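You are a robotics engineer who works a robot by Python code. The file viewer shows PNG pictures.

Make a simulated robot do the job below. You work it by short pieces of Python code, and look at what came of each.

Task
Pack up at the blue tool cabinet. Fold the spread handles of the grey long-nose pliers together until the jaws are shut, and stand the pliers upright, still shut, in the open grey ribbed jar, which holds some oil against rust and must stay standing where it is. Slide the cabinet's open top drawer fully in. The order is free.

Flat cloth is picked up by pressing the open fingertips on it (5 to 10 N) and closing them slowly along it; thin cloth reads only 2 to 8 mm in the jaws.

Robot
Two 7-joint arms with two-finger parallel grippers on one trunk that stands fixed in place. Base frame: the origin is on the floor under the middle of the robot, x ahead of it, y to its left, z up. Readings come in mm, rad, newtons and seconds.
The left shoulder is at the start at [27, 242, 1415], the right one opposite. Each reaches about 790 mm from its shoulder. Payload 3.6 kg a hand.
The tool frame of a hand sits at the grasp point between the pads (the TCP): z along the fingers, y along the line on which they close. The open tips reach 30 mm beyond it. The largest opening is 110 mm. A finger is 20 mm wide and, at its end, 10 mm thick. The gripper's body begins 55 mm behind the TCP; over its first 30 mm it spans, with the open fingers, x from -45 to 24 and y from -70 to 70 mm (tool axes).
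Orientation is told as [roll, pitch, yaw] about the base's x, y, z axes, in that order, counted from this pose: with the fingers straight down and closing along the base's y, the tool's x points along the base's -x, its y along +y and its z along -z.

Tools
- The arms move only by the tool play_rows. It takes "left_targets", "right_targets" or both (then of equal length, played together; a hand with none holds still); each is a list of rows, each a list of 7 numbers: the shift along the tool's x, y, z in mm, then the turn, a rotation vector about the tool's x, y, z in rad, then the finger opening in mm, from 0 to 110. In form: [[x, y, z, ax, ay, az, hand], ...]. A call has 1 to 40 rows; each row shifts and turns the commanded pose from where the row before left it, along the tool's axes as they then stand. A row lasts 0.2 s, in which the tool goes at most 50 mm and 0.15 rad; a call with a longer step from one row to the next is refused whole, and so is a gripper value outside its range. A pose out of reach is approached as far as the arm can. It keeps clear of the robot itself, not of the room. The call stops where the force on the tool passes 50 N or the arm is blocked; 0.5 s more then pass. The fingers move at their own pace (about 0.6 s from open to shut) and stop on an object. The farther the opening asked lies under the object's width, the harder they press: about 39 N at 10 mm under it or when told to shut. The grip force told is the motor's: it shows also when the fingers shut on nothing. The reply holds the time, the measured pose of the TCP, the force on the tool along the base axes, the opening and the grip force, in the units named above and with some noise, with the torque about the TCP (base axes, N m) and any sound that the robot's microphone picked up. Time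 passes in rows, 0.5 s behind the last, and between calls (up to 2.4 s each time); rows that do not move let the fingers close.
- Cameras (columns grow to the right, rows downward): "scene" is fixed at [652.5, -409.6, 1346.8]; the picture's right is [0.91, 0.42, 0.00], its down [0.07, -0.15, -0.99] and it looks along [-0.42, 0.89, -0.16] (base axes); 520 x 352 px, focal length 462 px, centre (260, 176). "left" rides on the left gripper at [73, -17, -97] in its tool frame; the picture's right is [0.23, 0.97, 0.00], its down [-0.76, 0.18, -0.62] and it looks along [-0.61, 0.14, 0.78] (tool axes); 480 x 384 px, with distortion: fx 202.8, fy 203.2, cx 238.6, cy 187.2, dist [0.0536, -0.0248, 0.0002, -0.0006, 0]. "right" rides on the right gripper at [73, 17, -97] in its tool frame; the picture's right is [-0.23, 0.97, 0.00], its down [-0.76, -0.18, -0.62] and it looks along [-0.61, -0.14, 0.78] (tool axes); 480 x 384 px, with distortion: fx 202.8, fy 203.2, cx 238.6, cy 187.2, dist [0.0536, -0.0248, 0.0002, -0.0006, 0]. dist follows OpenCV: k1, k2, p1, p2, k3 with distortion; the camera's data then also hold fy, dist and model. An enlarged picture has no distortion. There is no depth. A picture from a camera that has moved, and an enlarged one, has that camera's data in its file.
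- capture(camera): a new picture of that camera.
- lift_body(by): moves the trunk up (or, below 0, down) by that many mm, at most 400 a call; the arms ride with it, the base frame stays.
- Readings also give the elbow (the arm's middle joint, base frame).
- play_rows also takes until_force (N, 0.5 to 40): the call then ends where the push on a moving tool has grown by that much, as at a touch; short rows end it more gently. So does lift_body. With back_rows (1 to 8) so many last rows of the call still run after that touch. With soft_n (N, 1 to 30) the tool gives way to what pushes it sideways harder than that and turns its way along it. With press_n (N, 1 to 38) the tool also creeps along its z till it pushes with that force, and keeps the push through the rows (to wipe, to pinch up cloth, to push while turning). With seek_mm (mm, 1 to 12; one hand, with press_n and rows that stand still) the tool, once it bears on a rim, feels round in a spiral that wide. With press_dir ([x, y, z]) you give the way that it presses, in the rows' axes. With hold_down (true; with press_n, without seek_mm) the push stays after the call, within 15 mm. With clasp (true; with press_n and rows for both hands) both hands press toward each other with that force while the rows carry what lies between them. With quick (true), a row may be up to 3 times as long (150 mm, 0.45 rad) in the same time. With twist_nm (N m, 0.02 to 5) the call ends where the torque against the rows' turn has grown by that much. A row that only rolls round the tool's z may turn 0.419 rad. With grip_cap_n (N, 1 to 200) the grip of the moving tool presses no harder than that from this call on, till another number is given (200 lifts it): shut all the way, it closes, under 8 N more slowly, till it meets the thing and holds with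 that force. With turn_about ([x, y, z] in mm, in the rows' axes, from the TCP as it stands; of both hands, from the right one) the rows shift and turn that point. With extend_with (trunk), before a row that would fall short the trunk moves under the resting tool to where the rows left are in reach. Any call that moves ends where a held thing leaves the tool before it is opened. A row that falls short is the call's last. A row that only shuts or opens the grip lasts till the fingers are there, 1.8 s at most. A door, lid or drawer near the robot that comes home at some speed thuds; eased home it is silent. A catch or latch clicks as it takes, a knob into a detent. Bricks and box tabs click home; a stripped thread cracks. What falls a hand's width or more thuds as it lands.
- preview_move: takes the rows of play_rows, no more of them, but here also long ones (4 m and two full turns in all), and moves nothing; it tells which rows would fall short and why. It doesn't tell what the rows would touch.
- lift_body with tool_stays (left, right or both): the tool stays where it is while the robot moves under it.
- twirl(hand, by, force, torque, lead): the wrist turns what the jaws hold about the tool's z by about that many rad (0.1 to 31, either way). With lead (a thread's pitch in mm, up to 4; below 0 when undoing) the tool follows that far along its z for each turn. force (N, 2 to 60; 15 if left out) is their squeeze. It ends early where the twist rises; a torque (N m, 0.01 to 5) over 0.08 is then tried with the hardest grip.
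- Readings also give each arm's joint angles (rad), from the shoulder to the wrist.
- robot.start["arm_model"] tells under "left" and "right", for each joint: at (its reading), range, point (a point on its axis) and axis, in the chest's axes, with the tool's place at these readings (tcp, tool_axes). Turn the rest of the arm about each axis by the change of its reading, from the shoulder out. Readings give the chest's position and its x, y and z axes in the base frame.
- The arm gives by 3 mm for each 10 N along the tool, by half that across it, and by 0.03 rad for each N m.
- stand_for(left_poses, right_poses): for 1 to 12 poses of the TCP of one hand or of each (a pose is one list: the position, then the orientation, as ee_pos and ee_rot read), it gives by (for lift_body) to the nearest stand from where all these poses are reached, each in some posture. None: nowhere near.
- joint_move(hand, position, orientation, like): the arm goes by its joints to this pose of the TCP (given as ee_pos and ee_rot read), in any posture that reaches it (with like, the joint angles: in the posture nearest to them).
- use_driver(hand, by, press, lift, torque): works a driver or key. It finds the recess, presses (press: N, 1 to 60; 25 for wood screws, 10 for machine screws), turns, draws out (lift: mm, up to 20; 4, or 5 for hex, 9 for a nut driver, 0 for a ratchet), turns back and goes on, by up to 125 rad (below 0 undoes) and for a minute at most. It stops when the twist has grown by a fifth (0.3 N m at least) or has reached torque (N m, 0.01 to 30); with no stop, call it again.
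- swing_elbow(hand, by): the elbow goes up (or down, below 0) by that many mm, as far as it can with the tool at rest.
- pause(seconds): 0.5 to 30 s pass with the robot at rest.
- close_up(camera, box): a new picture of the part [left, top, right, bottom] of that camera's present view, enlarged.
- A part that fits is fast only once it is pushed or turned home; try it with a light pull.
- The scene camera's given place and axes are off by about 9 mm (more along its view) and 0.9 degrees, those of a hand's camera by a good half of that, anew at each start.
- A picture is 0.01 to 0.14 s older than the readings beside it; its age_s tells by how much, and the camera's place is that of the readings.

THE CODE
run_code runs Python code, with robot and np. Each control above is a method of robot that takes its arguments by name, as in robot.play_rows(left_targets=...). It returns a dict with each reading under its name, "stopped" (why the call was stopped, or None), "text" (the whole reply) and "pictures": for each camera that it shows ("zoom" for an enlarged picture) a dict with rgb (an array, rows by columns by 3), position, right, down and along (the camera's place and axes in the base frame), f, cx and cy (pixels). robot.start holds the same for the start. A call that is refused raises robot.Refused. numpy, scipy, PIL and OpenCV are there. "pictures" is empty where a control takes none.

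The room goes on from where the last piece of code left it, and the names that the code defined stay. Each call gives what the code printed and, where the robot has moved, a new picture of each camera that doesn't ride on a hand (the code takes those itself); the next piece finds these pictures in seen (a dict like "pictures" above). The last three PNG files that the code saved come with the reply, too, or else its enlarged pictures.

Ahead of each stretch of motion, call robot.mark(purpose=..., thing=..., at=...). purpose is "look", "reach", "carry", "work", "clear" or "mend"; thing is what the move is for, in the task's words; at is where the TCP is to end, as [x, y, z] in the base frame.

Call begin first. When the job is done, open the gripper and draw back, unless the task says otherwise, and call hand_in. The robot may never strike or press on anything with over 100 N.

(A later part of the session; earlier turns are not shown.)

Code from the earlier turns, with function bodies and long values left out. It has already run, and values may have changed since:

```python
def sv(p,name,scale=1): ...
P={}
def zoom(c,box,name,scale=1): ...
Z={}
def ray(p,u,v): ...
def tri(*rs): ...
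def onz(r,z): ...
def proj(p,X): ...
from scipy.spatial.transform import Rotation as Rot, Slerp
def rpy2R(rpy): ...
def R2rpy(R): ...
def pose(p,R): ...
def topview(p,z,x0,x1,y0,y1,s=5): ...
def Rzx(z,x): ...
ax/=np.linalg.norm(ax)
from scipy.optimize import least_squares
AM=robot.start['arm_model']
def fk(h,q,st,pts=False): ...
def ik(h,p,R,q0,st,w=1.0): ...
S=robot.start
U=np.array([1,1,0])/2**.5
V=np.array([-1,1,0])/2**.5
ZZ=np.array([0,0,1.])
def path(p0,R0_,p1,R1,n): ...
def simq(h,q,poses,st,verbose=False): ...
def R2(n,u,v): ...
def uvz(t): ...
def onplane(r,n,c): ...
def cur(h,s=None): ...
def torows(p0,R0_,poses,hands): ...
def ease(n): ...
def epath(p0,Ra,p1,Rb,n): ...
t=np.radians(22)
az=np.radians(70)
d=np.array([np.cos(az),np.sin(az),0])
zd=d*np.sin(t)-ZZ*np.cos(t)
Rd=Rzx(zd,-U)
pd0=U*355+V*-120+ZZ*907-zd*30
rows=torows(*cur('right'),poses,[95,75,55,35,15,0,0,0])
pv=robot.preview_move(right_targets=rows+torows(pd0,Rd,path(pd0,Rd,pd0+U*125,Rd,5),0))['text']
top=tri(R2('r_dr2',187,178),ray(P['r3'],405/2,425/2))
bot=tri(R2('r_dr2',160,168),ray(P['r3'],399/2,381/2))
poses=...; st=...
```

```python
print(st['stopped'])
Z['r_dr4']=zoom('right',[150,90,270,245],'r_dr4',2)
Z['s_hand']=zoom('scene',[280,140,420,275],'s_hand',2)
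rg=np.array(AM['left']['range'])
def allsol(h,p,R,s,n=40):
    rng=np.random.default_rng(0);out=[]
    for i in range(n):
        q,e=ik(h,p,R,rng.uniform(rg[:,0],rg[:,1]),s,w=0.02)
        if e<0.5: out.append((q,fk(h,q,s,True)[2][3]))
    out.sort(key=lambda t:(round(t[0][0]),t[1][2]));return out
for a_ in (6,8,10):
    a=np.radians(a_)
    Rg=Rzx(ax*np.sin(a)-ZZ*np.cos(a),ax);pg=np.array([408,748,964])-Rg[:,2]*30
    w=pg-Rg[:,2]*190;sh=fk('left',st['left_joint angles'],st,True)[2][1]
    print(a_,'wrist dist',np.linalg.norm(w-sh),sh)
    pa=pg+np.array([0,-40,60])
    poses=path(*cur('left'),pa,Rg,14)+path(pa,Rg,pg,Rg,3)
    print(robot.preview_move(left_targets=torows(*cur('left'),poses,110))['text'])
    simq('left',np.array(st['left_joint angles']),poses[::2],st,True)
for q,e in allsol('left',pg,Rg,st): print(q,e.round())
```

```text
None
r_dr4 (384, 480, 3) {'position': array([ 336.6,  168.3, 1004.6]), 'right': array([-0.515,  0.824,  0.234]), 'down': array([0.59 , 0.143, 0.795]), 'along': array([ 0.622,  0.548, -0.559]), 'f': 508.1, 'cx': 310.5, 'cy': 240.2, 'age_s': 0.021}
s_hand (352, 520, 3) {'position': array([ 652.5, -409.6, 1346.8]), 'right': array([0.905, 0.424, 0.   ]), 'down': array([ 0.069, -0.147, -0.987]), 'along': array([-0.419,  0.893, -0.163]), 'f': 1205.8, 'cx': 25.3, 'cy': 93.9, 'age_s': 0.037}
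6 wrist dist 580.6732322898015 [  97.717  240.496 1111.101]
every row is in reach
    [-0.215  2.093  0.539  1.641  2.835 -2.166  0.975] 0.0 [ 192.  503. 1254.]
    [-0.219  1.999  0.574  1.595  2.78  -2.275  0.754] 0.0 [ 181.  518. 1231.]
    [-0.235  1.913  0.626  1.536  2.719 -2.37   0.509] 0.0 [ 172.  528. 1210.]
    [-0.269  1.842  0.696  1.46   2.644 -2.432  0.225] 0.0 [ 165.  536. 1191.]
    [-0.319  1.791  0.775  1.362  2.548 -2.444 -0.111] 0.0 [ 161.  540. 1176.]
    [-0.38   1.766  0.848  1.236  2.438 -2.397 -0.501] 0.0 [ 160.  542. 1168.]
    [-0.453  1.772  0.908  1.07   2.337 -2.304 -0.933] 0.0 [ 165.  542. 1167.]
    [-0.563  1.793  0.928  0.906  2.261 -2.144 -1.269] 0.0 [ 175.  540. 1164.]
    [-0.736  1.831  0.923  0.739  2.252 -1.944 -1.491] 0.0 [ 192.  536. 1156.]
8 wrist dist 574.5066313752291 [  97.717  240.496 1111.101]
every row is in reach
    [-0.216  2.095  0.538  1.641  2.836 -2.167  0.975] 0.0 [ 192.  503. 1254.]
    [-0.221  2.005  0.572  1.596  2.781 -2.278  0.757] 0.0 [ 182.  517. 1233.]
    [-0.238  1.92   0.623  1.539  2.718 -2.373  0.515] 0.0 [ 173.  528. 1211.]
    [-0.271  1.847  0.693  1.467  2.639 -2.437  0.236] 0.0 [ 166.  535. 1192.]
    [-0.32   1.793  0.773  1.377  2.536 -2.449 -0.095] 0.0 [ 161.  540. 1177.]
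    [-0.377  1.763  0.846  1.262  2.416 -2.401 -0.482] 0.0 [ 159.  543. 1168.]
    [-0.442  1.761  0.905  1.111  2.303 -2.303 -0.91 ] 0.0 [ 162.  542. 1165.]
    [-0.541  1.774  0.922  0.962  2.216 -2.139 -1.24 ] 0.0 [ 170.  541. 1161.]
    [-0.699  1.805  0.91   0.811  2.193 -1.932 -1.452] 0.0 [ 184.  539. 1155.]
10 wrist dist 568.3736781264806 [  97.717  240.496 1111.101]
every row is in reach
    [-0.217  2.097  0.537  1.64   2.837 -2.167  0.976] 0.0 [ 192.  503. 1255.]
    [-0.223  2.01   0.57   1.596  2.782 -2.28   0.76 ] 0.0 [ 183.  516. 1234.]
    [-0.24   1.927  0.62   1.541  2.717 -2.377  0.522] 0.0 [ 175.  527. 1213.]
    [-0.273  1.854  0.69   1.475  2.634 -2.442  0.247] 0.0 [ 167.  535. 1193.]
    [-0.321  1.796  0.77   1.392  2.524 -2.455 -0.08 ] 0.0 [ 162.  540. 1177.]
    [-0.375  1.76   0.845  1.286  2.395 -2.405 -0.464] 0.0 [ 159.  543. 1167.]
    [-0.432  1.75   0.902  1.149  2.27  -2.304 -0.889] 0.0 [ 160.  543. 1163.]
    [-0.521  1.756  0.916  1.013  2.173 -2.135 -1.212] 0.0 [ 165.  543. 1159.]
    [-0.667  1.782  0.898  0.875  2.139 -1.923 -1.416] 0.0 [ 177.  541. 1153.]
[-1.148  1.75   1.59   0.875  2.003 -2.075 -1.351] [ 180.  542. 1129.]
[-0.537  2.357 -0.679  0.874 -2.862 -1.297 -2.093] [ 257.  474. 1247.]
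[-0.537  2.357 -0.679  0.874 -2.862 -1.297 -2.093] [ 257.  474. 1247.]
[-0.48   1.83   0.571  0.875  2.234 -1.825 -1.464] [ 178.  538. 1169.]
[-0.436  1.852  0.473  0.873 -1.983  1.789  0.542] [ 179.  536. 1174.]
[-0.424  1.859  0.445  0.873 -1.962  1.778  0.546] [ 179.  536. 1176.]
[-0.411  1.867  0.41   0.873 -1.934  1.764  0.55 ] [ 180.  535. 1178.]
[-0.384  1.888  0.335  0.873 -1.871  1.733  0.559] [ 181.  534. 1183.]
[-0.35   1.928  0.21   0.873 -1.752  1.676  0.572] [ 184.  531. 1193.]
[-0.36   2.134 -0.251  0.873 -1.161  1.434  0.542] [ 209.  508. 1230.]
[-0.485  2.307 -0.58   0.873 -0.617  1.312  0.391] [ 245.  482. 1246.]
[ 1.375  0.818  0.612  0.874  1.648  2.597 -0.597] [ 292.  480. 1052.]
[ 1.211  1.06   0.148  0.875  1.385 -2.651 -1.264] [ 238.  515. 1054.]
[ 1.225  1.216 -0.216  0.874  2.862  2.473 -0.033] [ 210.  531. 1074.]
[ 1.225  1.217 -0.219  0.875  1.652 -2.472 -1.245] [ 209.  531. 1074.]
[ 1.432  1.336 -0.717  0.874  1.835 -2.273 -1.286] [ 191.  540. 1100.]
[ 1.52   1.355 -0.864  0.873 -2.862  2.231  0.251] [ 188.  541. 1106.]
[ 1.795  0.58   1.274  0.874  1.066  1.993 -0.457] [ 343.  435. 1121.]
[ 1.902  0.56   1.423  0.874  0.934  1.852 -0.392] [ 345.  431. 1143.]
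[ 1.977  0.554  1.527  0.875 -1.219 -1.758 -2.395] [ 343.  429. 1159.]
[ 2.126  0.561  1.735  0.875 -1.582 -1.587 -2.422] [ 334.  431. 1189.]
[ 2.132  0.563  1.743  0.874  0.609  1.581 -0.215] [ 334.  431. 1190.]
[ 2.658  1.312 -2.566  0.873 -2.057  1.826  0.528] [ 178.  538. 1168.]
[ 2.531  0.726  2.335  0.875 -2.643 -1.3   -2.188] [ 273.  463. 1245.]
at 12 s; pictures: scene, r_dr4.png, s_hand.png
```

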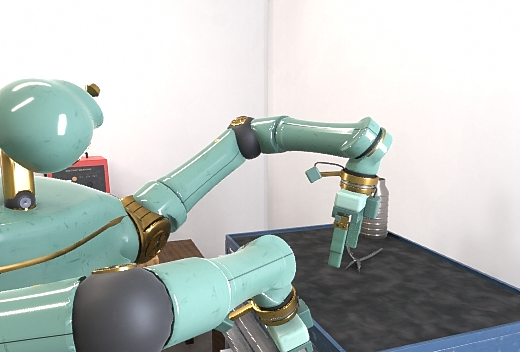

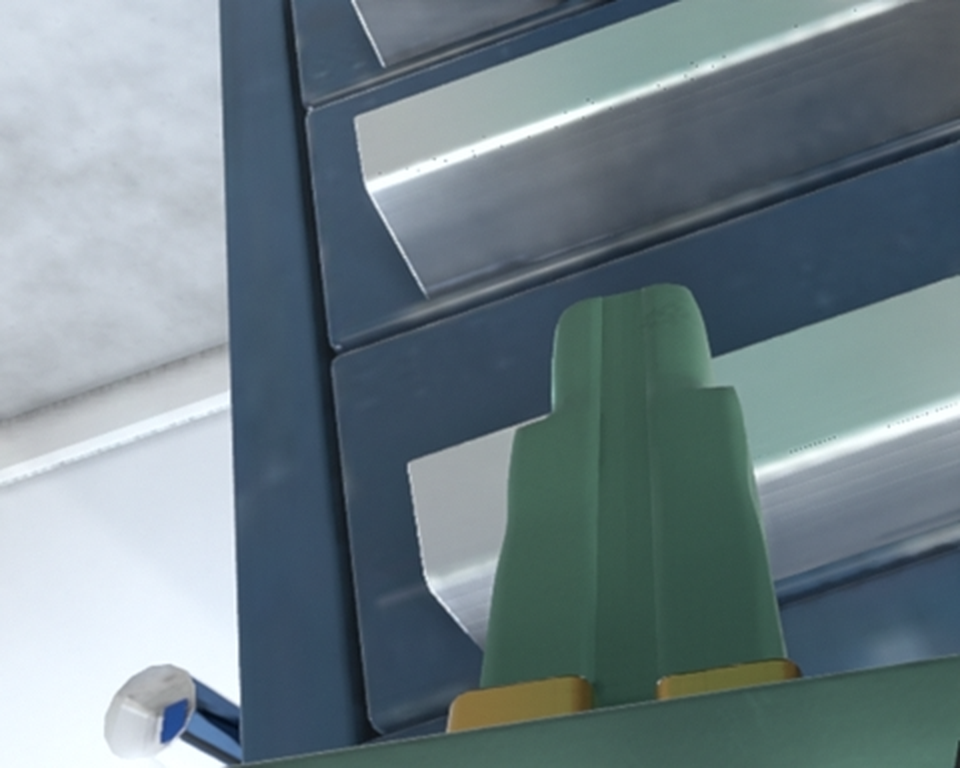

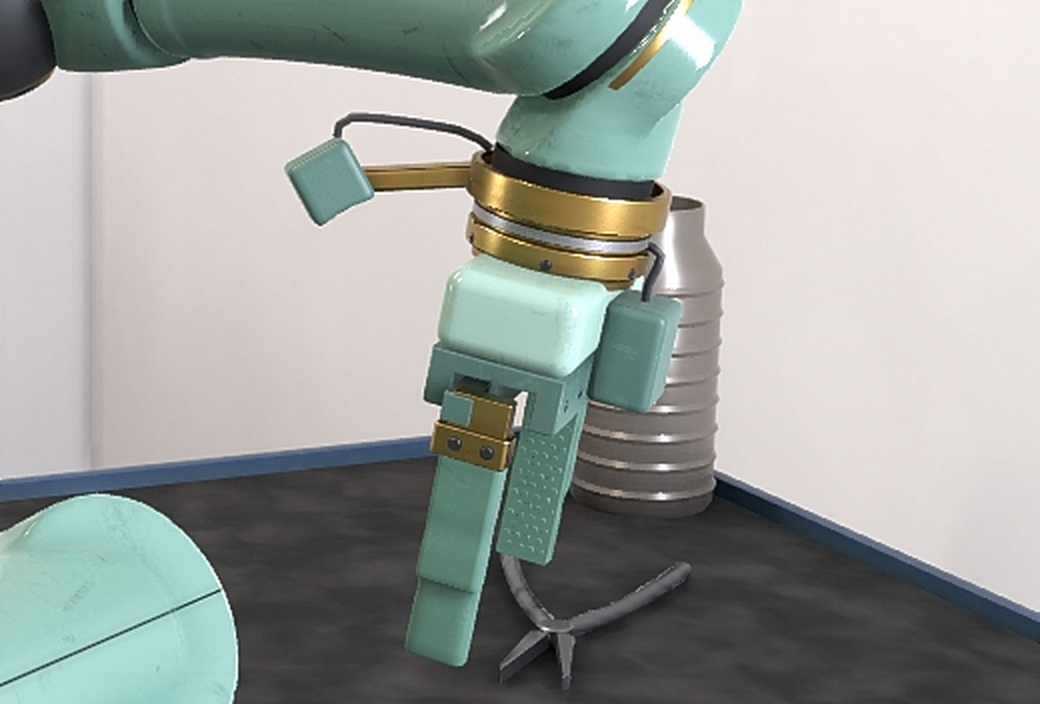

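```python
p0,Ra=cur('right')
pr=p0-U*95-V*60+ZZ*20
rowsR=torows(p0,Ra,epath(p0,Ra,pr,Rd,5),[0,25,60,90,110])
a=np.radians(5)
Rg=Rzx(ax*np.sin(a)-ZZ*np.cos(a),ax);pg=np.array([409,747,964])-Rg[:,2]*30
pa=pg+np.array([1,-12,50])
rowsL=torows(*cur('left'),epath(*cur('left'),pa,Rg,15),110)
print(np.abs(np.array(rowsL)).max(0))
t1=robot.preview_move(right_targets=rowsR)['text'];t2=robot.preview_move(left_targets=rowsL+torows(pa,Rg,path(pa,Rg,pg+[0,5,-8],Rg,3),110))['text'];print(t1,t2)
if t1.startswith('every') and t2.startswith('every'):
    robot.mark(purpose="clear",thing="the cabinet's top drawer",at=pr.tolist())
    st=robot.play_rows(right_targets=rowsR);print(st['stopped'],st['right_ee_pos'])
    robot.mark(purpose="reach",thing="the grey long-nose pliers",at=pa.tolist())
    st=robot.play_rows(left_targets=torows(*cur('left'),epath(*cur('left'),pa,Rg,15),110));print(st['text'])
    p=robot.capture(camera='left')['pictures']['left'];sv(p,'left.png',2);P['l5']=p
    Z['l_pl3']=zoom('left',[130,70,330,230],'l_pl3',2)
    p=robot.capture(camera='right')['pictures']['right'];sv(p,'right.png',2);P['r5']=p
```

```text
[ 21.635  21.837   5.821   0.016   0.006   0.128 110.   ]
every row is in reach every row is in reach
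None [391.8, 129.1, 954.6]
time: 17.1
left_ee_pos: [410.9, 733.5, 1042.6]
left_ee_rot: [-0.005, 0.089, -1.502]
left_wrist_force: [0.2, -0.5, 0.6]
left_wrist_torque: [0.01, 0.0, 0.04]
left_opening: 110.0
left_grip_force: 0.1
left_joint angles: [-0.642, 1.862, 0.986, 0.738, 2.292, -2.155, -1.361]
left_elbow: [196.4, 536.2, 1172.1]
right_ee_pos: [391.9, 129.1, 954.4]
right_ee_rot: [0.182, -0.356, 0.725]
right_wrist_force: [0.1, 0.7, -0.7]
right_wrist_torque: [0.02, 0.03, -0.03]
right_opening: 110.0
right_grip_force: 0.0
right_joint angles: [2.044, 0.026, -1.726, 1.873, -1.962, 1.22, -2.335]
right_elbow: [403.7, -221.2, 1185.3]
left joints allow a turn about the tool's z of: [1.571, -4.538]
trunk travel left (down, up): [-229.0, 534.0]
chest position: [78.9, 0.4, 1114.7]
chest axes: [[0.9755, -0.0001, -0.22], [0.0, 1.0, -0.0003], [0.22, 0.0003, 0.9755]]
l_pl3 (384, 480, 3) {'position': array([ 388.5,  795.9, 1146.8]), 'right': array([0.956, 0.292, 0.017]), 'down': array([ 0.235, -0.8  ,  0.552]), 'along': array([ 0.175, -0.523, -0.834]), 'f': 493.1, 'cx': 260.0, 'cy': 280.3, 'age_s': 0.042}
at 17 s; pictures: scene, left.png, l_pl3.png, right.png
```

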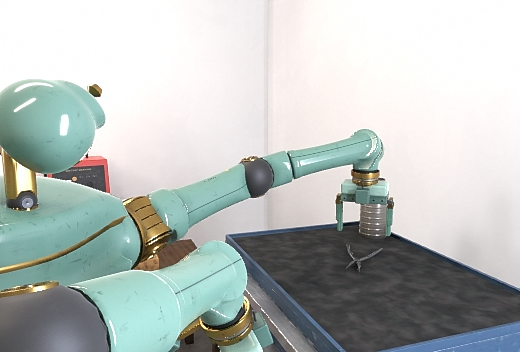

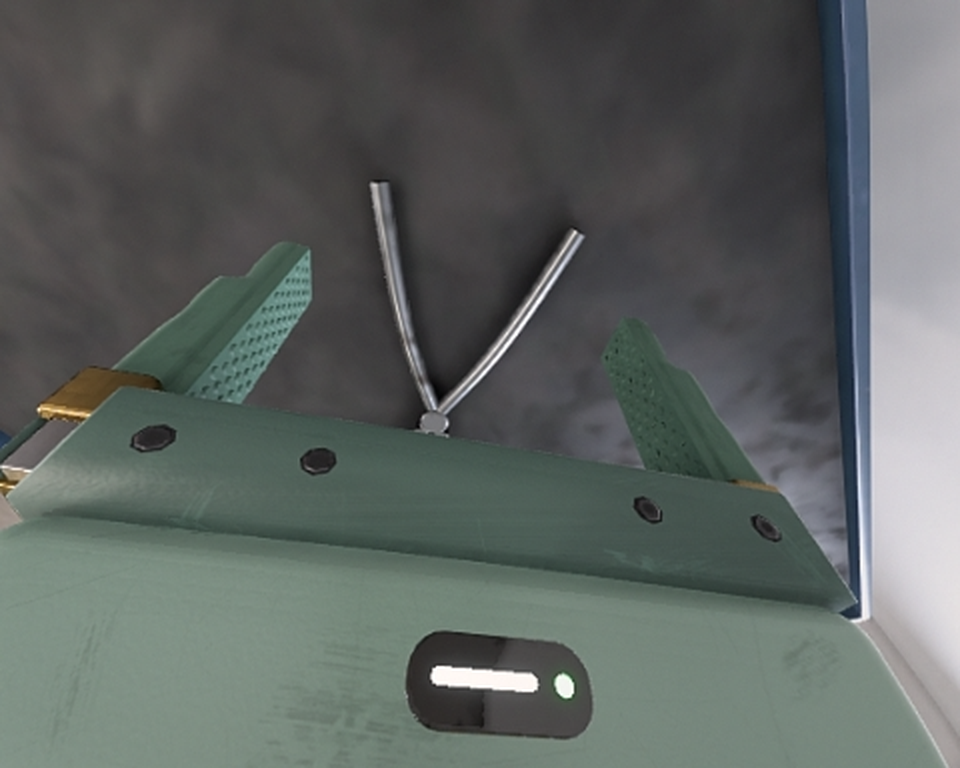

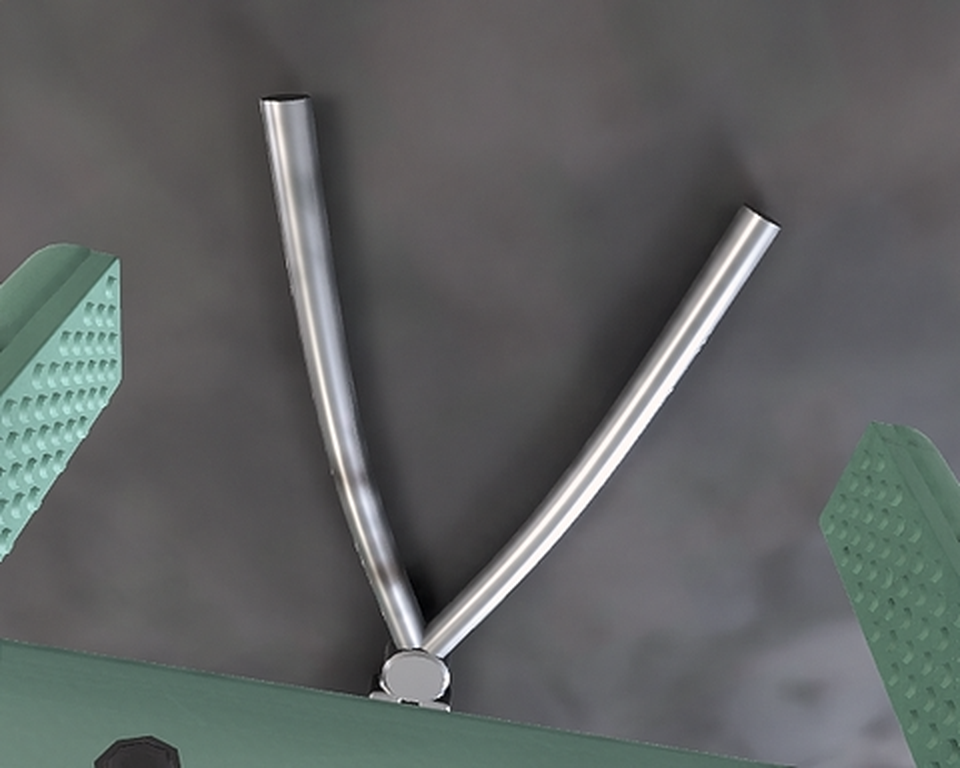

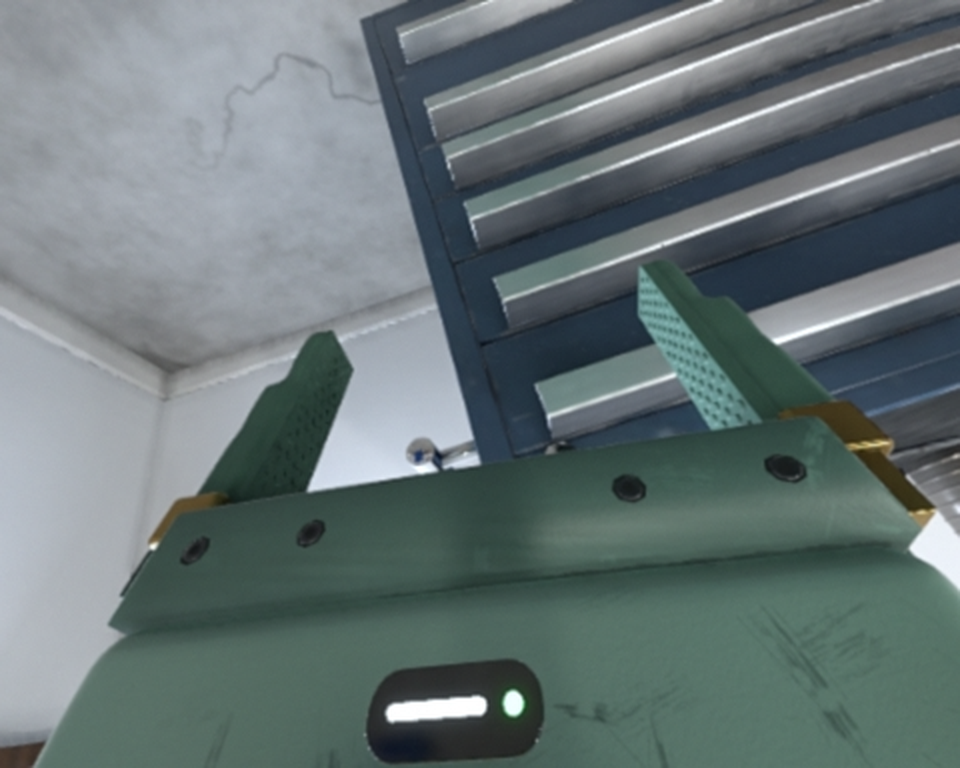

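```python
Z['s_h2']=zoom('scene',[320,175,410,245],'s_h2',2)
ST5=st
p0,Ra=cur('left')
for tp in [(10,-55,30),(-10,-55,30),(10,55,30),(-10,55,30)]:
    X=p0+Ra@np.array(tp);print(tp,proj(Z['l_pl3'],X)*2,proj(Z['s_h2'],X)*2)
p0s,Ras=cur('right',S)
for tp in [(10,55,30),(-10,55,30)]:
    X=p0s+Ras@np.array(tp);print(tp,proj(Z['s_f'],X)*2)
print(tri(R2('l_pl3',415,677),ray(Z['l_pl'],173,168),R2('l_pl2',511,333)))
print(tri(R2('l_pl3',286,98),ray(Z['l_pl'],412,120)))
print(tri(R2('l_pl3',763,216),ray(Z['l_pl'],332,278)))
sv(Z['l_pl'],'l_pl.png',2);sv(Z['s_jar'],'s_jar.png',2)
```

```text
s_h2 (352, 520, 3) {'position': array([ 652.5, -409.6, 1346.8]), 'right': array([0.905, 0.424, 0.   ]), 'down': array([ 0.069, -0.147, -0.987]), 'along': array([-0.419,  0.893, -0.163]), 'f': 2325.4, 'cx': -268.0, 'cy': 5.0, 'age_s': 0.067}
(10, -55, 30) [149.564 276.981] [308.681 541.359]
(-10, -55, 30) [149.734 404.256] [293.373 568.099]
(10, 55, 30) [899.122 435.273] [745.133 586.967]
(-10, 55, 30) [842.784 538.212] [736.147 615.329]
(10, 55, 30) [701.889 627.909]
(-10, 55, 30) [850.531 622.583]
(array([415.2, 642.2, 964.8]), [2.8, 1.9, 0.9])
(array([363.3, 758.7, 962. ]), [2.1, 2.1])
(array([451.2, 764.6, 959.9]), [2.6, 2.6])
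at 17 s; pictures: s_h2.png, l_pl.png, s_jar.png
```

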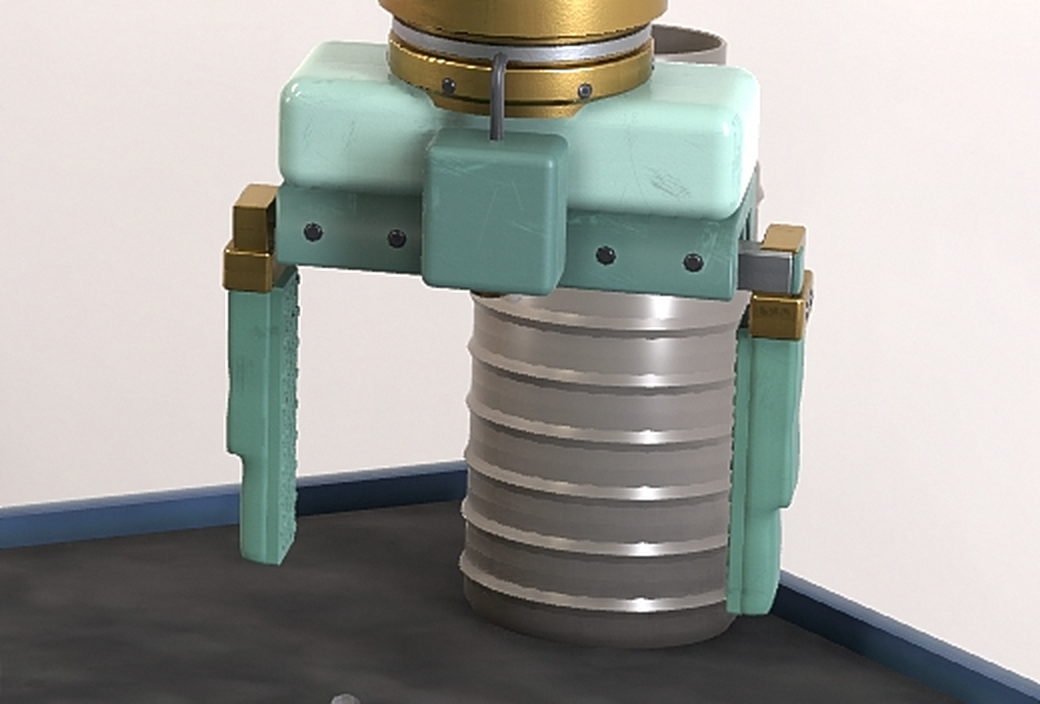

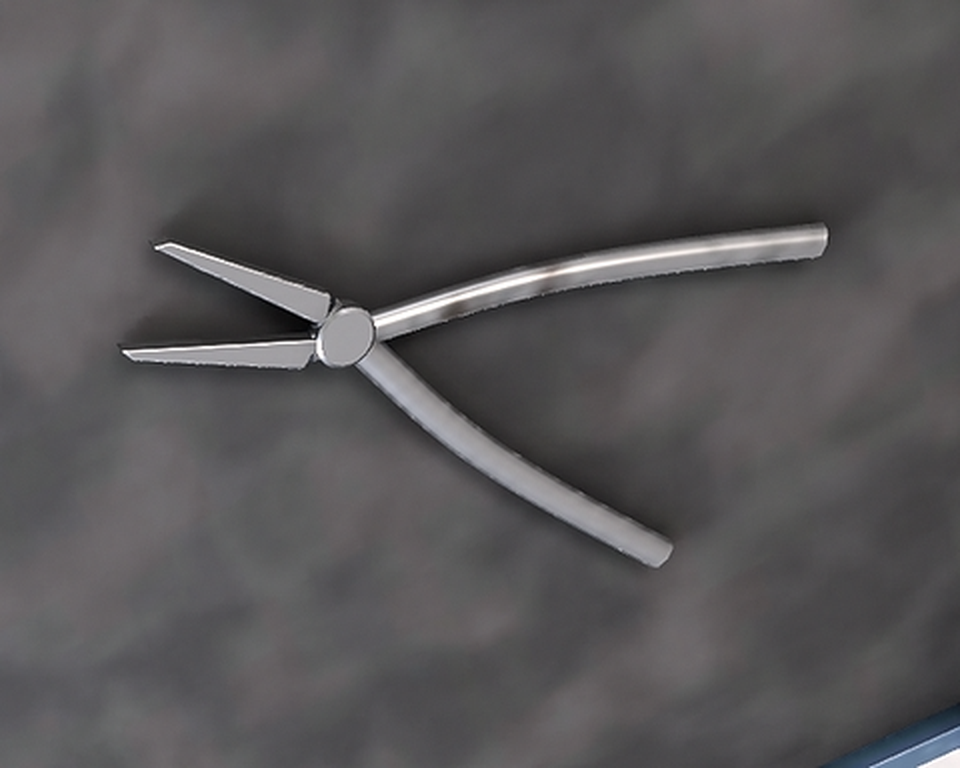

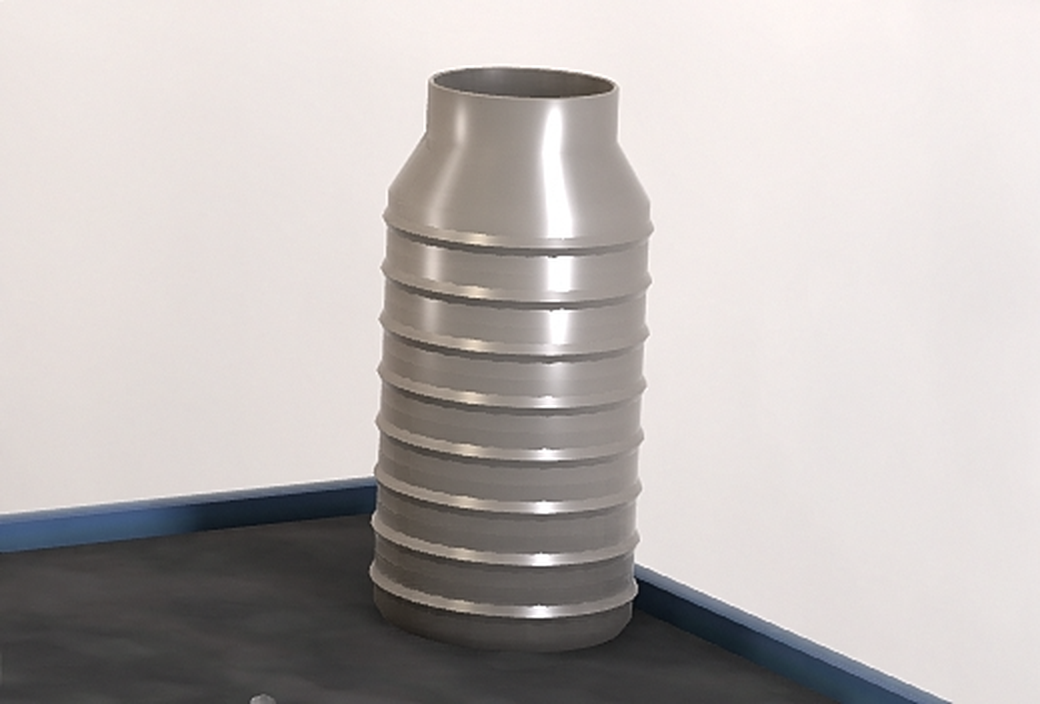

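```python
def corr(p,e,e2=None):
    B=np.stack([p['right'],p['down'],p['along']],1)
    e=np.array(e)+(0 if e2 is None else np.array(e2))
    B2=B@Rot.from_rotvec(e[3:]).as_matrix()
    q=dict(p);q['position']=p['position']+B@e[:3];q['right'],q['down'],q['along']=B2.T;return q
def toolpt(h,s,tp): p,R=cur(h,s);return p+R@np.array(tp,float)
KN=[('l_pl3',toolpt('left',ST5,(10,-55,30)),(120,258)),('l_pl3',toolpt('left',ST5,(-10,-55,30)),(122,382)),
    ('l_pl3',toolpt('left',ST5,(10,55,30)),(873,420)),('l_pl3',toolpt('left',ST5,(-10,55,30)),(819,520)),
    ('s_h2',toolpt('left',ST5,(10,-55,30)),(296,538)),('s_h2',toolpt('left',ST5,(-10,-55,30)),(280,565)),('s_h2',toolpt('left',ST5,(-10,55,30)),(725,612)),
    ('s_f',toolpt('right',S,(10,55,30)),(690,642)),('s_f',toolpt('right',S,(-10,55,30)),(836,639))]
OB={'pivot':[('l_pl3',415,677),('l_pl',347,336),('l_pl2',511,333),('s_pl2',382,414)],
    'hB':[('l_pl3',286,98),('l_pl',824,240),('s_pl2',208,146)],
    'hA':[('l_pl3',763,216),('l_pl',663,555),('s_pl2',848,215)],
    'tipA':[('l_pl',162,245),('l_pl2',202,181),('s_pl2',181,569)],
    'tipB':[('l_pl',128,355),('l_pl2',113,366),('s_pl2',422,603)],
    'mouth':[('s_jar',523,82),('l_jar',699,549)],
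    'RF':[('l_dr',284,600),('l_dr2',247,670)],
    'DO':[('l_dr',143,302),('l_dr2',5,208)],'DI':[('l_dr',170,338),('l_dr2',64,268)]}
def bundle():
    names=list(OB);views=sorted({tuple(Z[o[0]]['position'].round(-1)) for n in OB for o in OB[n] if o[0][0]=='l'})
    X0=np.array([tri(*[R2(*o) for o in OB[n]])[0] for n in names])
    def unpack(x): return {'l':x[:6],'s':x[6:12]},x[12:12+6*len(views)].reshape(-1,6),x[12+6*len(views):].reshape(-1,3)
    def f(x):
        E,Vv,X=unpack(x);r=[E['l'][:3]/4,E['l'][3:]/0.007,E['s'][:3]/8,E['s'][3:]/0.012,(Vv[:,:3]/0.6).ravel(),(Vv[:,3:]/0.0015).ravel()]
        for n,W,uv in KN: r.append((proj(corr(Z[n],E[n[0]]),W)*2-uv)/3)
        for n,W in zip(names,X):
            for o in OB[n]:
                e2=Vv[views.index(tuple(Z[o[0]]['position'].round(-1)))] if o[0][0]=='l' else None
                r.append((proj(corr(Z[o[0]],E[o[0][0]],e2),W)*2-o[1:])/(5 if o[0]=='s_pl2' else 2.5))
        return np.concatenate(r)
    s=least_squares(f,np.r_[np.zeros(12+6*len(views)),X0.ravel()],x_scale='jac')
    E,Vv,X=unpack(s.x);sd=np.sqrt(np.diag(np.linalg.inv(s.jac.T@s.jac)))[12+6*len(views):].reshape(-1,3)
    print('cost',s.cost,E)
    for n,W,e in zip(names,X,sd): print(n,W.round(1),e.round(1))
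    return E,dict(zip(names,X))
E,PT=bundle()
mid=(PT['hA']+PT['hB'])/2;ax=mid-PT['pivot'];ax[2]=0;print(mid,np.linalg.norm(ax),np.linalg.norm(PT['hA']-PT['hB']));ax/=np.linalg.norm(ax);print(ax)
print([np.linalg.norm((PT[k]-PT['pivot'])[:2]) for k in('hA','hB','tipA','tipB')])
```

```text
cost 6.887819118330043 {'l': array([ 4.583,  3.261, -0.229,  0.003, -0.003, -0.002]), 's': array([ 1.45 , -3.305, -2.563, -0.004,  0.001, -0.001])}
pivot [416.7 643.4 969.2] [0.5 0.8 0.7]
hB [365.4 758.5 963.9] [0.5 0.8 0.8]
hA [452.3 764.1 964.3] [0.6 0.8 0.8]
tipA [406.7 584.4 968. ] [0.5 0.9 1. ]
tipB [435.2 586.7 967.6] [0.6 0.9 1. ]
mouth [ 404.6  889.8 1126.2] [0.8 2.  1.4]
RF [507.5 225.3 969.1] [1.8 2.1 3.2]
DO [420.7 160.3 927.1] [1.4 2.1 3. ]
DI [430.9 169.6 926.7] [1.4 2.2 3.1]
[408.868 761.31  964.105] 118.14311638814706 87.13550246626474
[-0.066  0.998  0.   ]
[np.float64(125.82156093482797), np.float64(126.01884414890736), np.float64(59.8747593515501), np.float64(59.679986248141326)]
at 17 s; pictures: none, as the robot has not moved
```

```python
a=np.radians(5)
Rg=Rzx(ax*np.sin(a)-ZZ*np.cos(a),ax)
tipc=mid-ax*9.5;tipc[2]=960
pg=tipc-Rg[:,2]*30
robot.mark(purpose="reach",thing="the grey long-nose pliers",at=pg.tolist())
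st=robot.play_rows(left_targets=torows(*cur('left'),epath(*cur('left'),pg+ZZ*6,Rg,5),110));print(st['stopped'],st['left_ee_pos'],st['left_wrist_force'],pg)
p0,Ra=cur('left')
st=robot.play_rows(left_targets=torows(p0,Ra,path(p0,Ra,pg-ZZ*5,Rg,12),110),until_force=3);print(st['text'])
p0,Ra=cur('left');print('tip',p0+Ra[:,2]*30)
Z['l_g']=zoom('left',[120,70,350,230],'l_g',2)
Z['s_g']=zoom('scene',[325,215,405,280],'s_g',2)
```

```text
None [408.6, 748.0, 995.7] [0.6, -0.3, -0.2] [409.673 749.222 989.886]
time: 20.4
left_ee_pos: [408.5, 748.1, 991.2]
left_ee_rot: [0.003, 0.084, -1.504]
left_wrist_force: [0.0, -0.6, -0.2]
left_wrist_torque: [-0.01, -0.02, -0.03]
left_opening: 110.0
left_grip_force: 0.1
left_joint angles: [-0.778, 1.843, 0.963, 0.689, 2.271, -1.953, -1.518]
left_elbow: [197.0, 535.0, 1156.3]
right_ee_pos: [391.9, 129.1, 954.5]
right_ee_rot: [0.182, -0.356, 0.725]
right_wrist_force: [-0.9, 0.0, -1.0]
right_wrist_torque: [0.01, 0.0, -0.02]
right_opening: 110.0
right_grip_force: 0.1
right_joint angles: [2.044, 0.026, -1.726, 1.873, -1.962, 1.22, -2.335]
right_elbow: [403.7, -221.2, 1185.3]
left joints allow a turn about the tool's z of: [1.396, -4.712]
trunk travel left (down, up): [-228.0, 535.0]
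chest position: [78.8, 0.4, 1114.7]
chest axes: [[0.9755, -0.0001, -0.2199], [0.0, 1.0, -0.0002], [0.2199, 0.0002, 0.9755]]
stopped in row 7 (left hand): the force on the tool changed by as much as was asked; the commanded pose now lies on the row's line, as far along as the tool got
tip [408.422 750.617 961.306]
l_g (384, 480, 3) {'position': array([ 387. ,  812.4, 1096.3]), 'right': array([0.956, 0.292, 0.021]), 'down': array([ 0.232, -0.799,  0.555]), 'along': array([ 0.179, -0.526, -0.832]), 'f': 429.9, 'cx': 246.9, 'cy': 268.9, 'age_s': 0.02}
s_g (352, 520, 3) {'position': array([ 652.5, -409.6, 1346.8]), 'right': array([0.905, 0.424, 0.   ]), 'down': array([ 0.069, -0.147, -0.987]), 'along': array([-0.419,  0.893, -0.163]), 'f': 2504.3, 'cx': -308.6, 'cy': -211.2, 'age_s': 0.078}
at 20 s; pictures: scene, l_g.png, s_g.png
```

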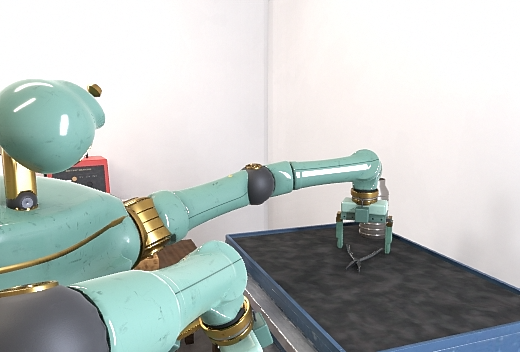

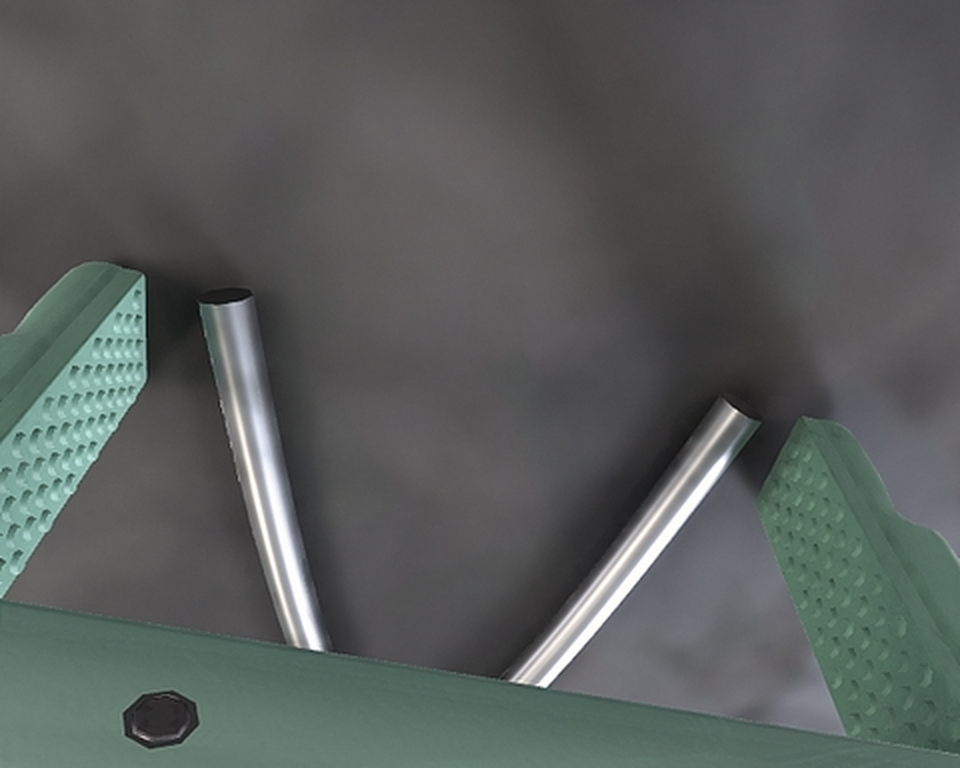

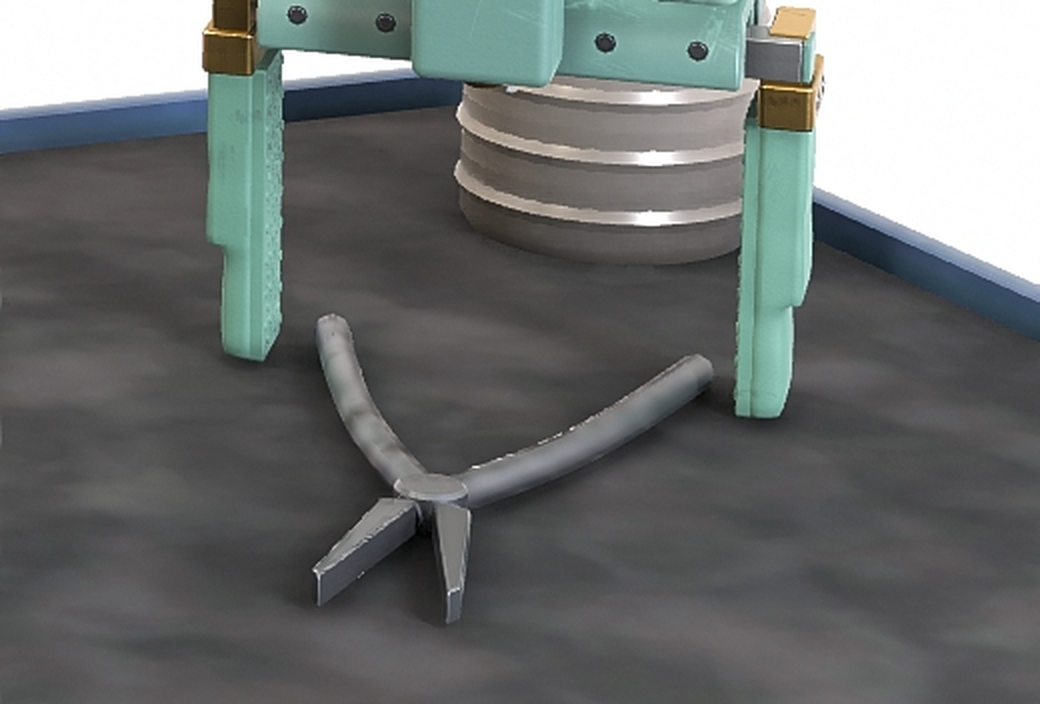

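```python
OB['hB'].append(('l_g',225,296));OB['hA'].append(('l_g',742,408))
KN+=[('s_g',toolpt('left',st,(-10,-55,30)),(265,362)),('s_g',toolpt('left',st,(-10,55,30)),(733,415))]
E,PT=bundle()
p0,Ra=cur('left')
for k in ('hA','hB','pivot'): print(k,Ra.T@(PT[k]-p0))
robot.mark(purpose="work",thing="the spread handles of the grey long-nose pliers",at=p0.tolist())
hs=[102,96,90,84,78,72,66,60,54,48,42,34,20,0,0]
rows=[[0,0,0,0,0,0,h] for h in hs];rows[0][0]=0.6;rows[0][1]=0.8;rows[0][2]=0.05
st=robot.play_rows(left_targets=rows);print(st['text'])
Z['l_g2']=zoom('left',[120,70,350,230],'l_g2',2)
Z['s_g2']=zoom('scene',[325,215,405,280],'s_g2',2)
```

```text
cost 8.564098016375643 {'l': array([ 4.557,  3.247, -0.178,  0.003, -0.003, -0.002]), 's': array([ 1.201, -3.394, -2.453, -0.004,  0.001, -0.001])}
pivot [416.8 643.3 969.1] [0.4 0.7 0.6]
hB [365.6 758.4 963.8] [0.4 0.6 0.7]
hA [452.5 764.1 964. ] [0.5 0.6 0.7]
tipA [406.7 584.2 967.9] [0.5 0.9 1. ]
tipB [435.2 586.5 967.5] [0.5 0.9 1. ]
mouth [ 404.7  889.8 1126. ] [0.8 1.9 1.3]
RF [507.5 225.1 969. ] [1.8 2.1 3.2]
DO [420.7 160.1 927. ] [1.4 2.1 3. ]
DI [430.8 169.4 926.7] [1.4 2.1 3.1]
hA [10.675 44.905 28.284]
hB [ 10.756 -42.243  28.318]
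pivot [-106.632    1.201   13.218]
time: 26.0
left_ee_pos: [409.8, 750.0, 991.1]
left_ee_rot: [-0.001, 0.083, -1.505]
left_wrist_force: [-0.1, 0.1, 0.0]
left_mean force: [0.06, -0.09, 0.02]
left_wrist_torque: [0.02, 0.0, 0.02]
left_opening: 41.7
left_grip_force: 38.5
left_joint angles: [-0.791, 1.857, 0.962, 0.667, 2.285, -1.951, -1.531]
left_elbow: [201.1, 535.1, 1155.2]
right_ee_pos: [391.9, 129.2, 954.4]
right_ee_rot: [0.182, -0.356, 0.725]
right_wrist_force: [0.7, -0.5, 0.1]
right_mean force: [0.14, -0.09, 0.12]
right_wrist_torque: [0.02, -0.01, 0.01]
right_opening: 110.0
right_grip_force: 0.1
right_joint angles: [2.046, 0.026, -1.726, 1.873, -1.962, 1.22, -2.335]
right_elbow: [403.7, -221.2, 1185.3]
left joints allow a turn about the tool's z of: [1.396, -4.712]
trunk travel left (down, up): [-228.0, 535.0]
chest position: [78.9, 0.6, 1114.7]
chest axes: [[0.9755, -0.0001, -0.22], [0.0, 1.0, -0.0004], [0.22, 0.0004, 0.9755]]
l_g2 (384, 480, 3) {'position': array([ 388.7,  813.1, 1094.7]), 'right': array([0.956, 0.291, 0.018]), 'down': array([ 0.233, -0.797,  0.557]), 'along': array([ 0.177, -0.529, -0.83 ]), 'f': 429.9, 'cx': 246.9, 'cy': 268.9, 'age_s': 0.042}
s_g2 (352, 520, 3) {'position': array([ 652.5, -409.6, 1346.8]), 'right': array([0.905, 0.424, 0.   ]), 'down': array([ 0.069, -0.147, -0.987]), 'along': array([-0.419,  0.893, -0.163]), 'f': 2504.3, 'cx': -308.6, 'cy': -211.2, 'age_s': 0.066}
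at 26 s; pictures: scene, l_g2.png, s_g2.png
```

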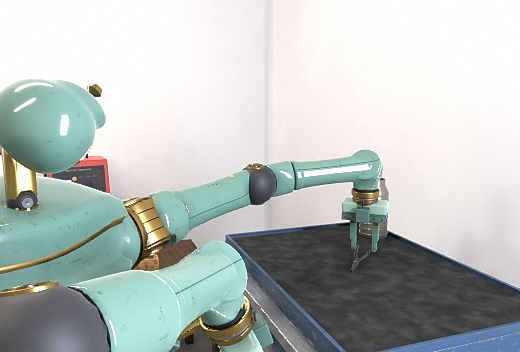

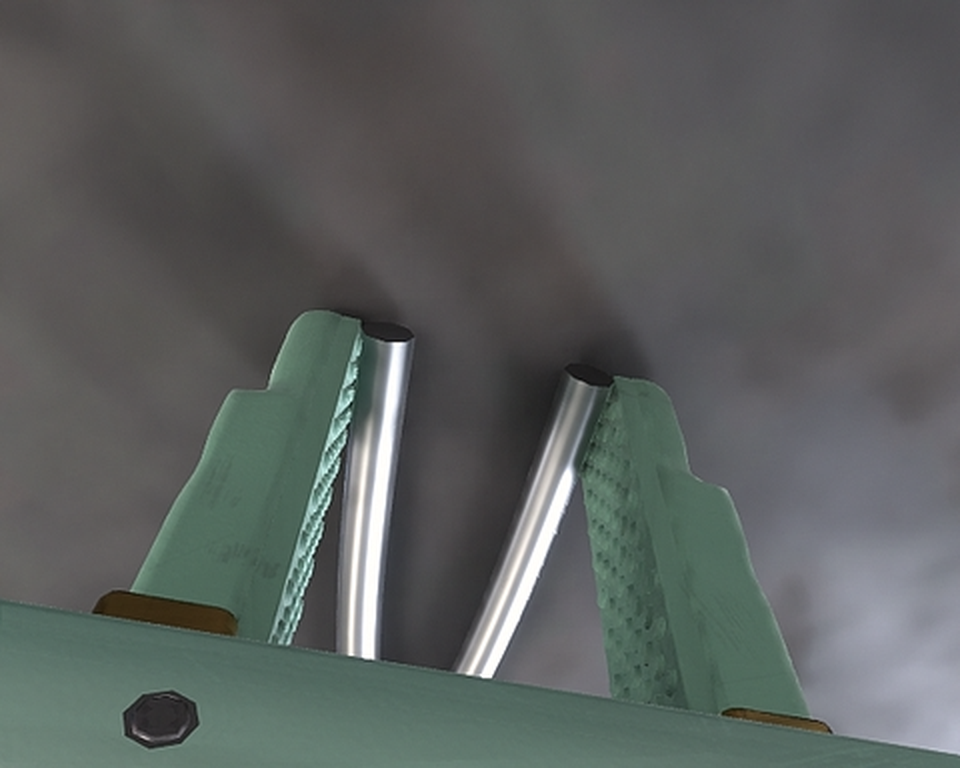

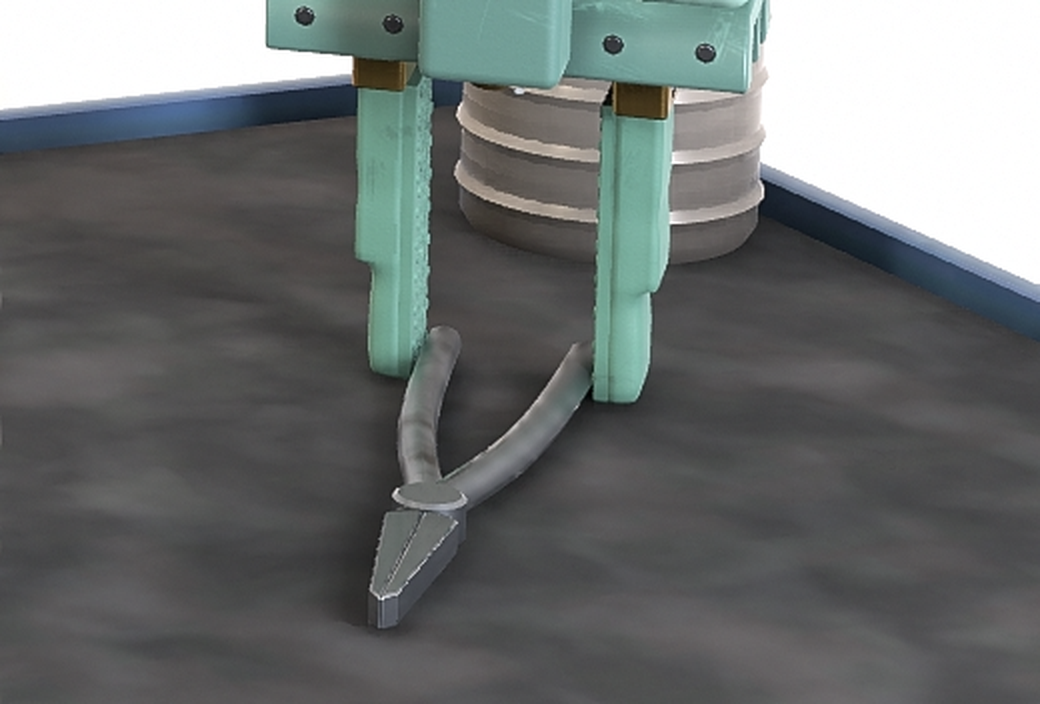

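```python
STG=st
p0,Ra=cur('left')
endm=(PT['hA']+PT['hB'])/2
nose=endm-ax*184.5
nose_t=Ra.T@(nose-p0);end_t=Ra.T@(endm-p0);print(nose,nose_t,end_t)
print('nose px',proj(corr(Z['s_g2'],E['s']),nose)*2,'seen (383,612)')
kx=np.cross(ax,ZZ)
def Rz(d): return Rot.from_rotvec(ZZ*np.radians(d)).as_matrix()
def stage1(n=18,yaw=-8,up=25):
    out=[]
    for s in ease(n):
        R=Rz(yaw*s**2)@Rot.from_rotvec(kx*np.pi/2*s).as_matrix()@Ra
        k=max(0,(s-0.75)/0.25)**2
        N=nose+ZZ*up*k+ax*10*k
        out.append((N-R@nose_t,R))
    return out
po1=stage1()
q,e=simq('left',np.array(st['left_joint angles']),po1,st,True)
M=PT['mouth']
for yw in (-22,):
    Rj=Rz(yw)@Rot.from_rotvec(kx*np.pi/2).as_matrix()@Ra
    pj=M+ZZ*15-Rj@nose_t
    po2=epath(*po1[-1],pj,Rj,12)+path(pj,Rj,pj-ZZ*180,Rj,6)
    print(yw);simq('left',q,po2,st,True)
    print(robot.preview_move(left_targets=torows(p0,Ra,po1+po2,0))['text'])
print(np.abs(np.array(torows(p0,Ra,po1,0))).max(0))
```

```text
[421.299 577.125 963.902] [-174.915    0.121   12.741] [ 8.95   0.009 28.037]
nose px [375.913 613.376] seen (383,612)
    [-0.735  1.832  0.957  0.749  2.208 -1.955 -1.477] 0.0 [ 192.  537. 1156.]
    [-0.669  1.797  0.957  0.857  2.118 -1.977 -1.399] 0.0 [ 181.  541. 1156.]
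    [-0.609  1.765  0.962  0.969  2.031 -2.014 -1.315] 0.0 [ 171.  544. 1155.]
    [-0.558  1.736  0.969  1.083  1.95  -2.062 -1.226] 0.0 [ 162.  546. 1152.]
    [-0.518  1.712  0.975  1.197  1.878 -2.122 -1.134] 0.0 [ 156.  548. 1150.]
    [-0.487  1.694  0.979  1.311  1.816 -2.189 -1.04 ] 0.0 [ 151.  549. 1147.]
    [-0.466  1.682  0.978  1.423  1.765 -2.264 -0.944] 0.0 [ 148.  549. 1146.]
    [-0.452  1.676  0.973  1.531  1.725 -2.345 -0.845] 0.0 [ 146.  550. 1145.]
    [-0.445  1.676  0.961  1.635  1.698 -2.433 -0.741] 0.0 [ 146.  550. 1145.]
    [-0.443  1.681  0.942  1.733  1.685 -2.531 -0.628] 0.0 [ 147.  550. 1146.]
    [-0.443  1.692  0.915  1.823  1.691 -2.642 -0.501] 0.0 [ 149.  549. 1147.]
    [-0.436  1.708  0.87   1.904  1.728 -2.774 -0.35 ] 0.0 [ 153.  548. 1150.]
    [-0.266  1.762  0.626  1.975  1.787 -2.862 -0.186] 0.0 [ 154.  545. 1167.]
    [-0.117  1.866  0.377  2.032  1.822 -2.862 -0.059] 0.0 [ 157.  537. 1197.]
    [-0.073  1.97   0.25   2.077  1.854 -2.862  0.054] 0.0 [ 162.  527. 1225.]
    [-0.063  2.065  0.17   2.113  1.881 -2.862  0.149] 0.0 [ 168.  514. 1249.]
    [-0.064  2.146  0.113  2.14   1.9   -2.859  0.224] 0.0 [ 174.  502. 1268.]
    [-0.067  2.212  0.072  2.16   1.914 -2.855  0.282] 0.0 [ 180.  491. 1283.]
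-22
    [-0.006  2.09   0.086  2.144  1.78  -2.862  0.136] 0.0 [ 162.  512. 1257.]
    [ 0.094  1.972  0.066  2.117  1.513 -2.721 -0.155] 0.0 [ 143.  528. 1230.]
    [ 0.242  1.976 -0.067  2.075  1.281 -2.455 -0.408] 0.0 [ 125.  530. 1232.]
    [ 0.363  2.022 -0.202  2.016  1.126 -2.201 -0.581] 0.0 [ 108.  525. 1244.]
    [ 0.444  2.068 -0.303  1.939  1.008 -1.964 -0.719] 0.0 [  94.  520. 1255.]
    [ 0.492  2.103 -0.372  1.844  0.912 -1.745 -0.838] 0.0 [  84.  516. 1262.]
    [ 0.515  2.123 -0.413  1.733  0.837 -1.543 -0.946] 0.0 [  79.  514. 1265.]
    [ 0.515  2.13  -0.429  1.611  0.78  -1.358 -1.046] 0.0 [  78.  513. 1267.]
    [ 0.494  2.128 -0.425  1.484  0.741 -1.191 -1.137] 0.0 [  82.  513. 1267.]
    [ 0.454  2.124 -0.406  1.357  0.721 -1.044 -1.218] 0.0 [  89.  514. 1267.]
    [ 0.403  2.12  -0.381  1.24   0.717 -0.919 -1.288] 0.0 [  97.  514. 1267.]
    [ 0.35   2.119 -0.356  1.142  0.725 -0.82  -1.345] 0.0 [ 105.  514. 1267.]
    [ 0.411  2.068 -0.407  1.21   0.636 -0.872 -1.263] 0.0 [  98.  522. 1252.]
    [ 0.466  2.022 -0.469  1.265  0.556 -0.917 -1.185] 0.0 [  93.  529. 1237.]
    [ 0.512  1.982 -0.538  1.307  0.485 -0.956 -1.105] 0.0 [  90.  534. 1224.]
    [ 0.545  1.946 -0.607  1.337  0.42  -0.991 -1.021] 0.0 [  89.  538. 1212.]
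    [ 0.564  1.911 -0.672  1.356  0.361 -1.024 -0.937] 0.0 [  90.  542. 1200.]
    [ 0.571  1.874 -0.729  1.365  0.307 -1.057 -0.854] 0.0 [  93.  546. 1188.]
every row is in reach
[ 5.171  0.937 19.444  0.013  0.112  0.006  0.   ]
at 26 s; pictures: scene
```

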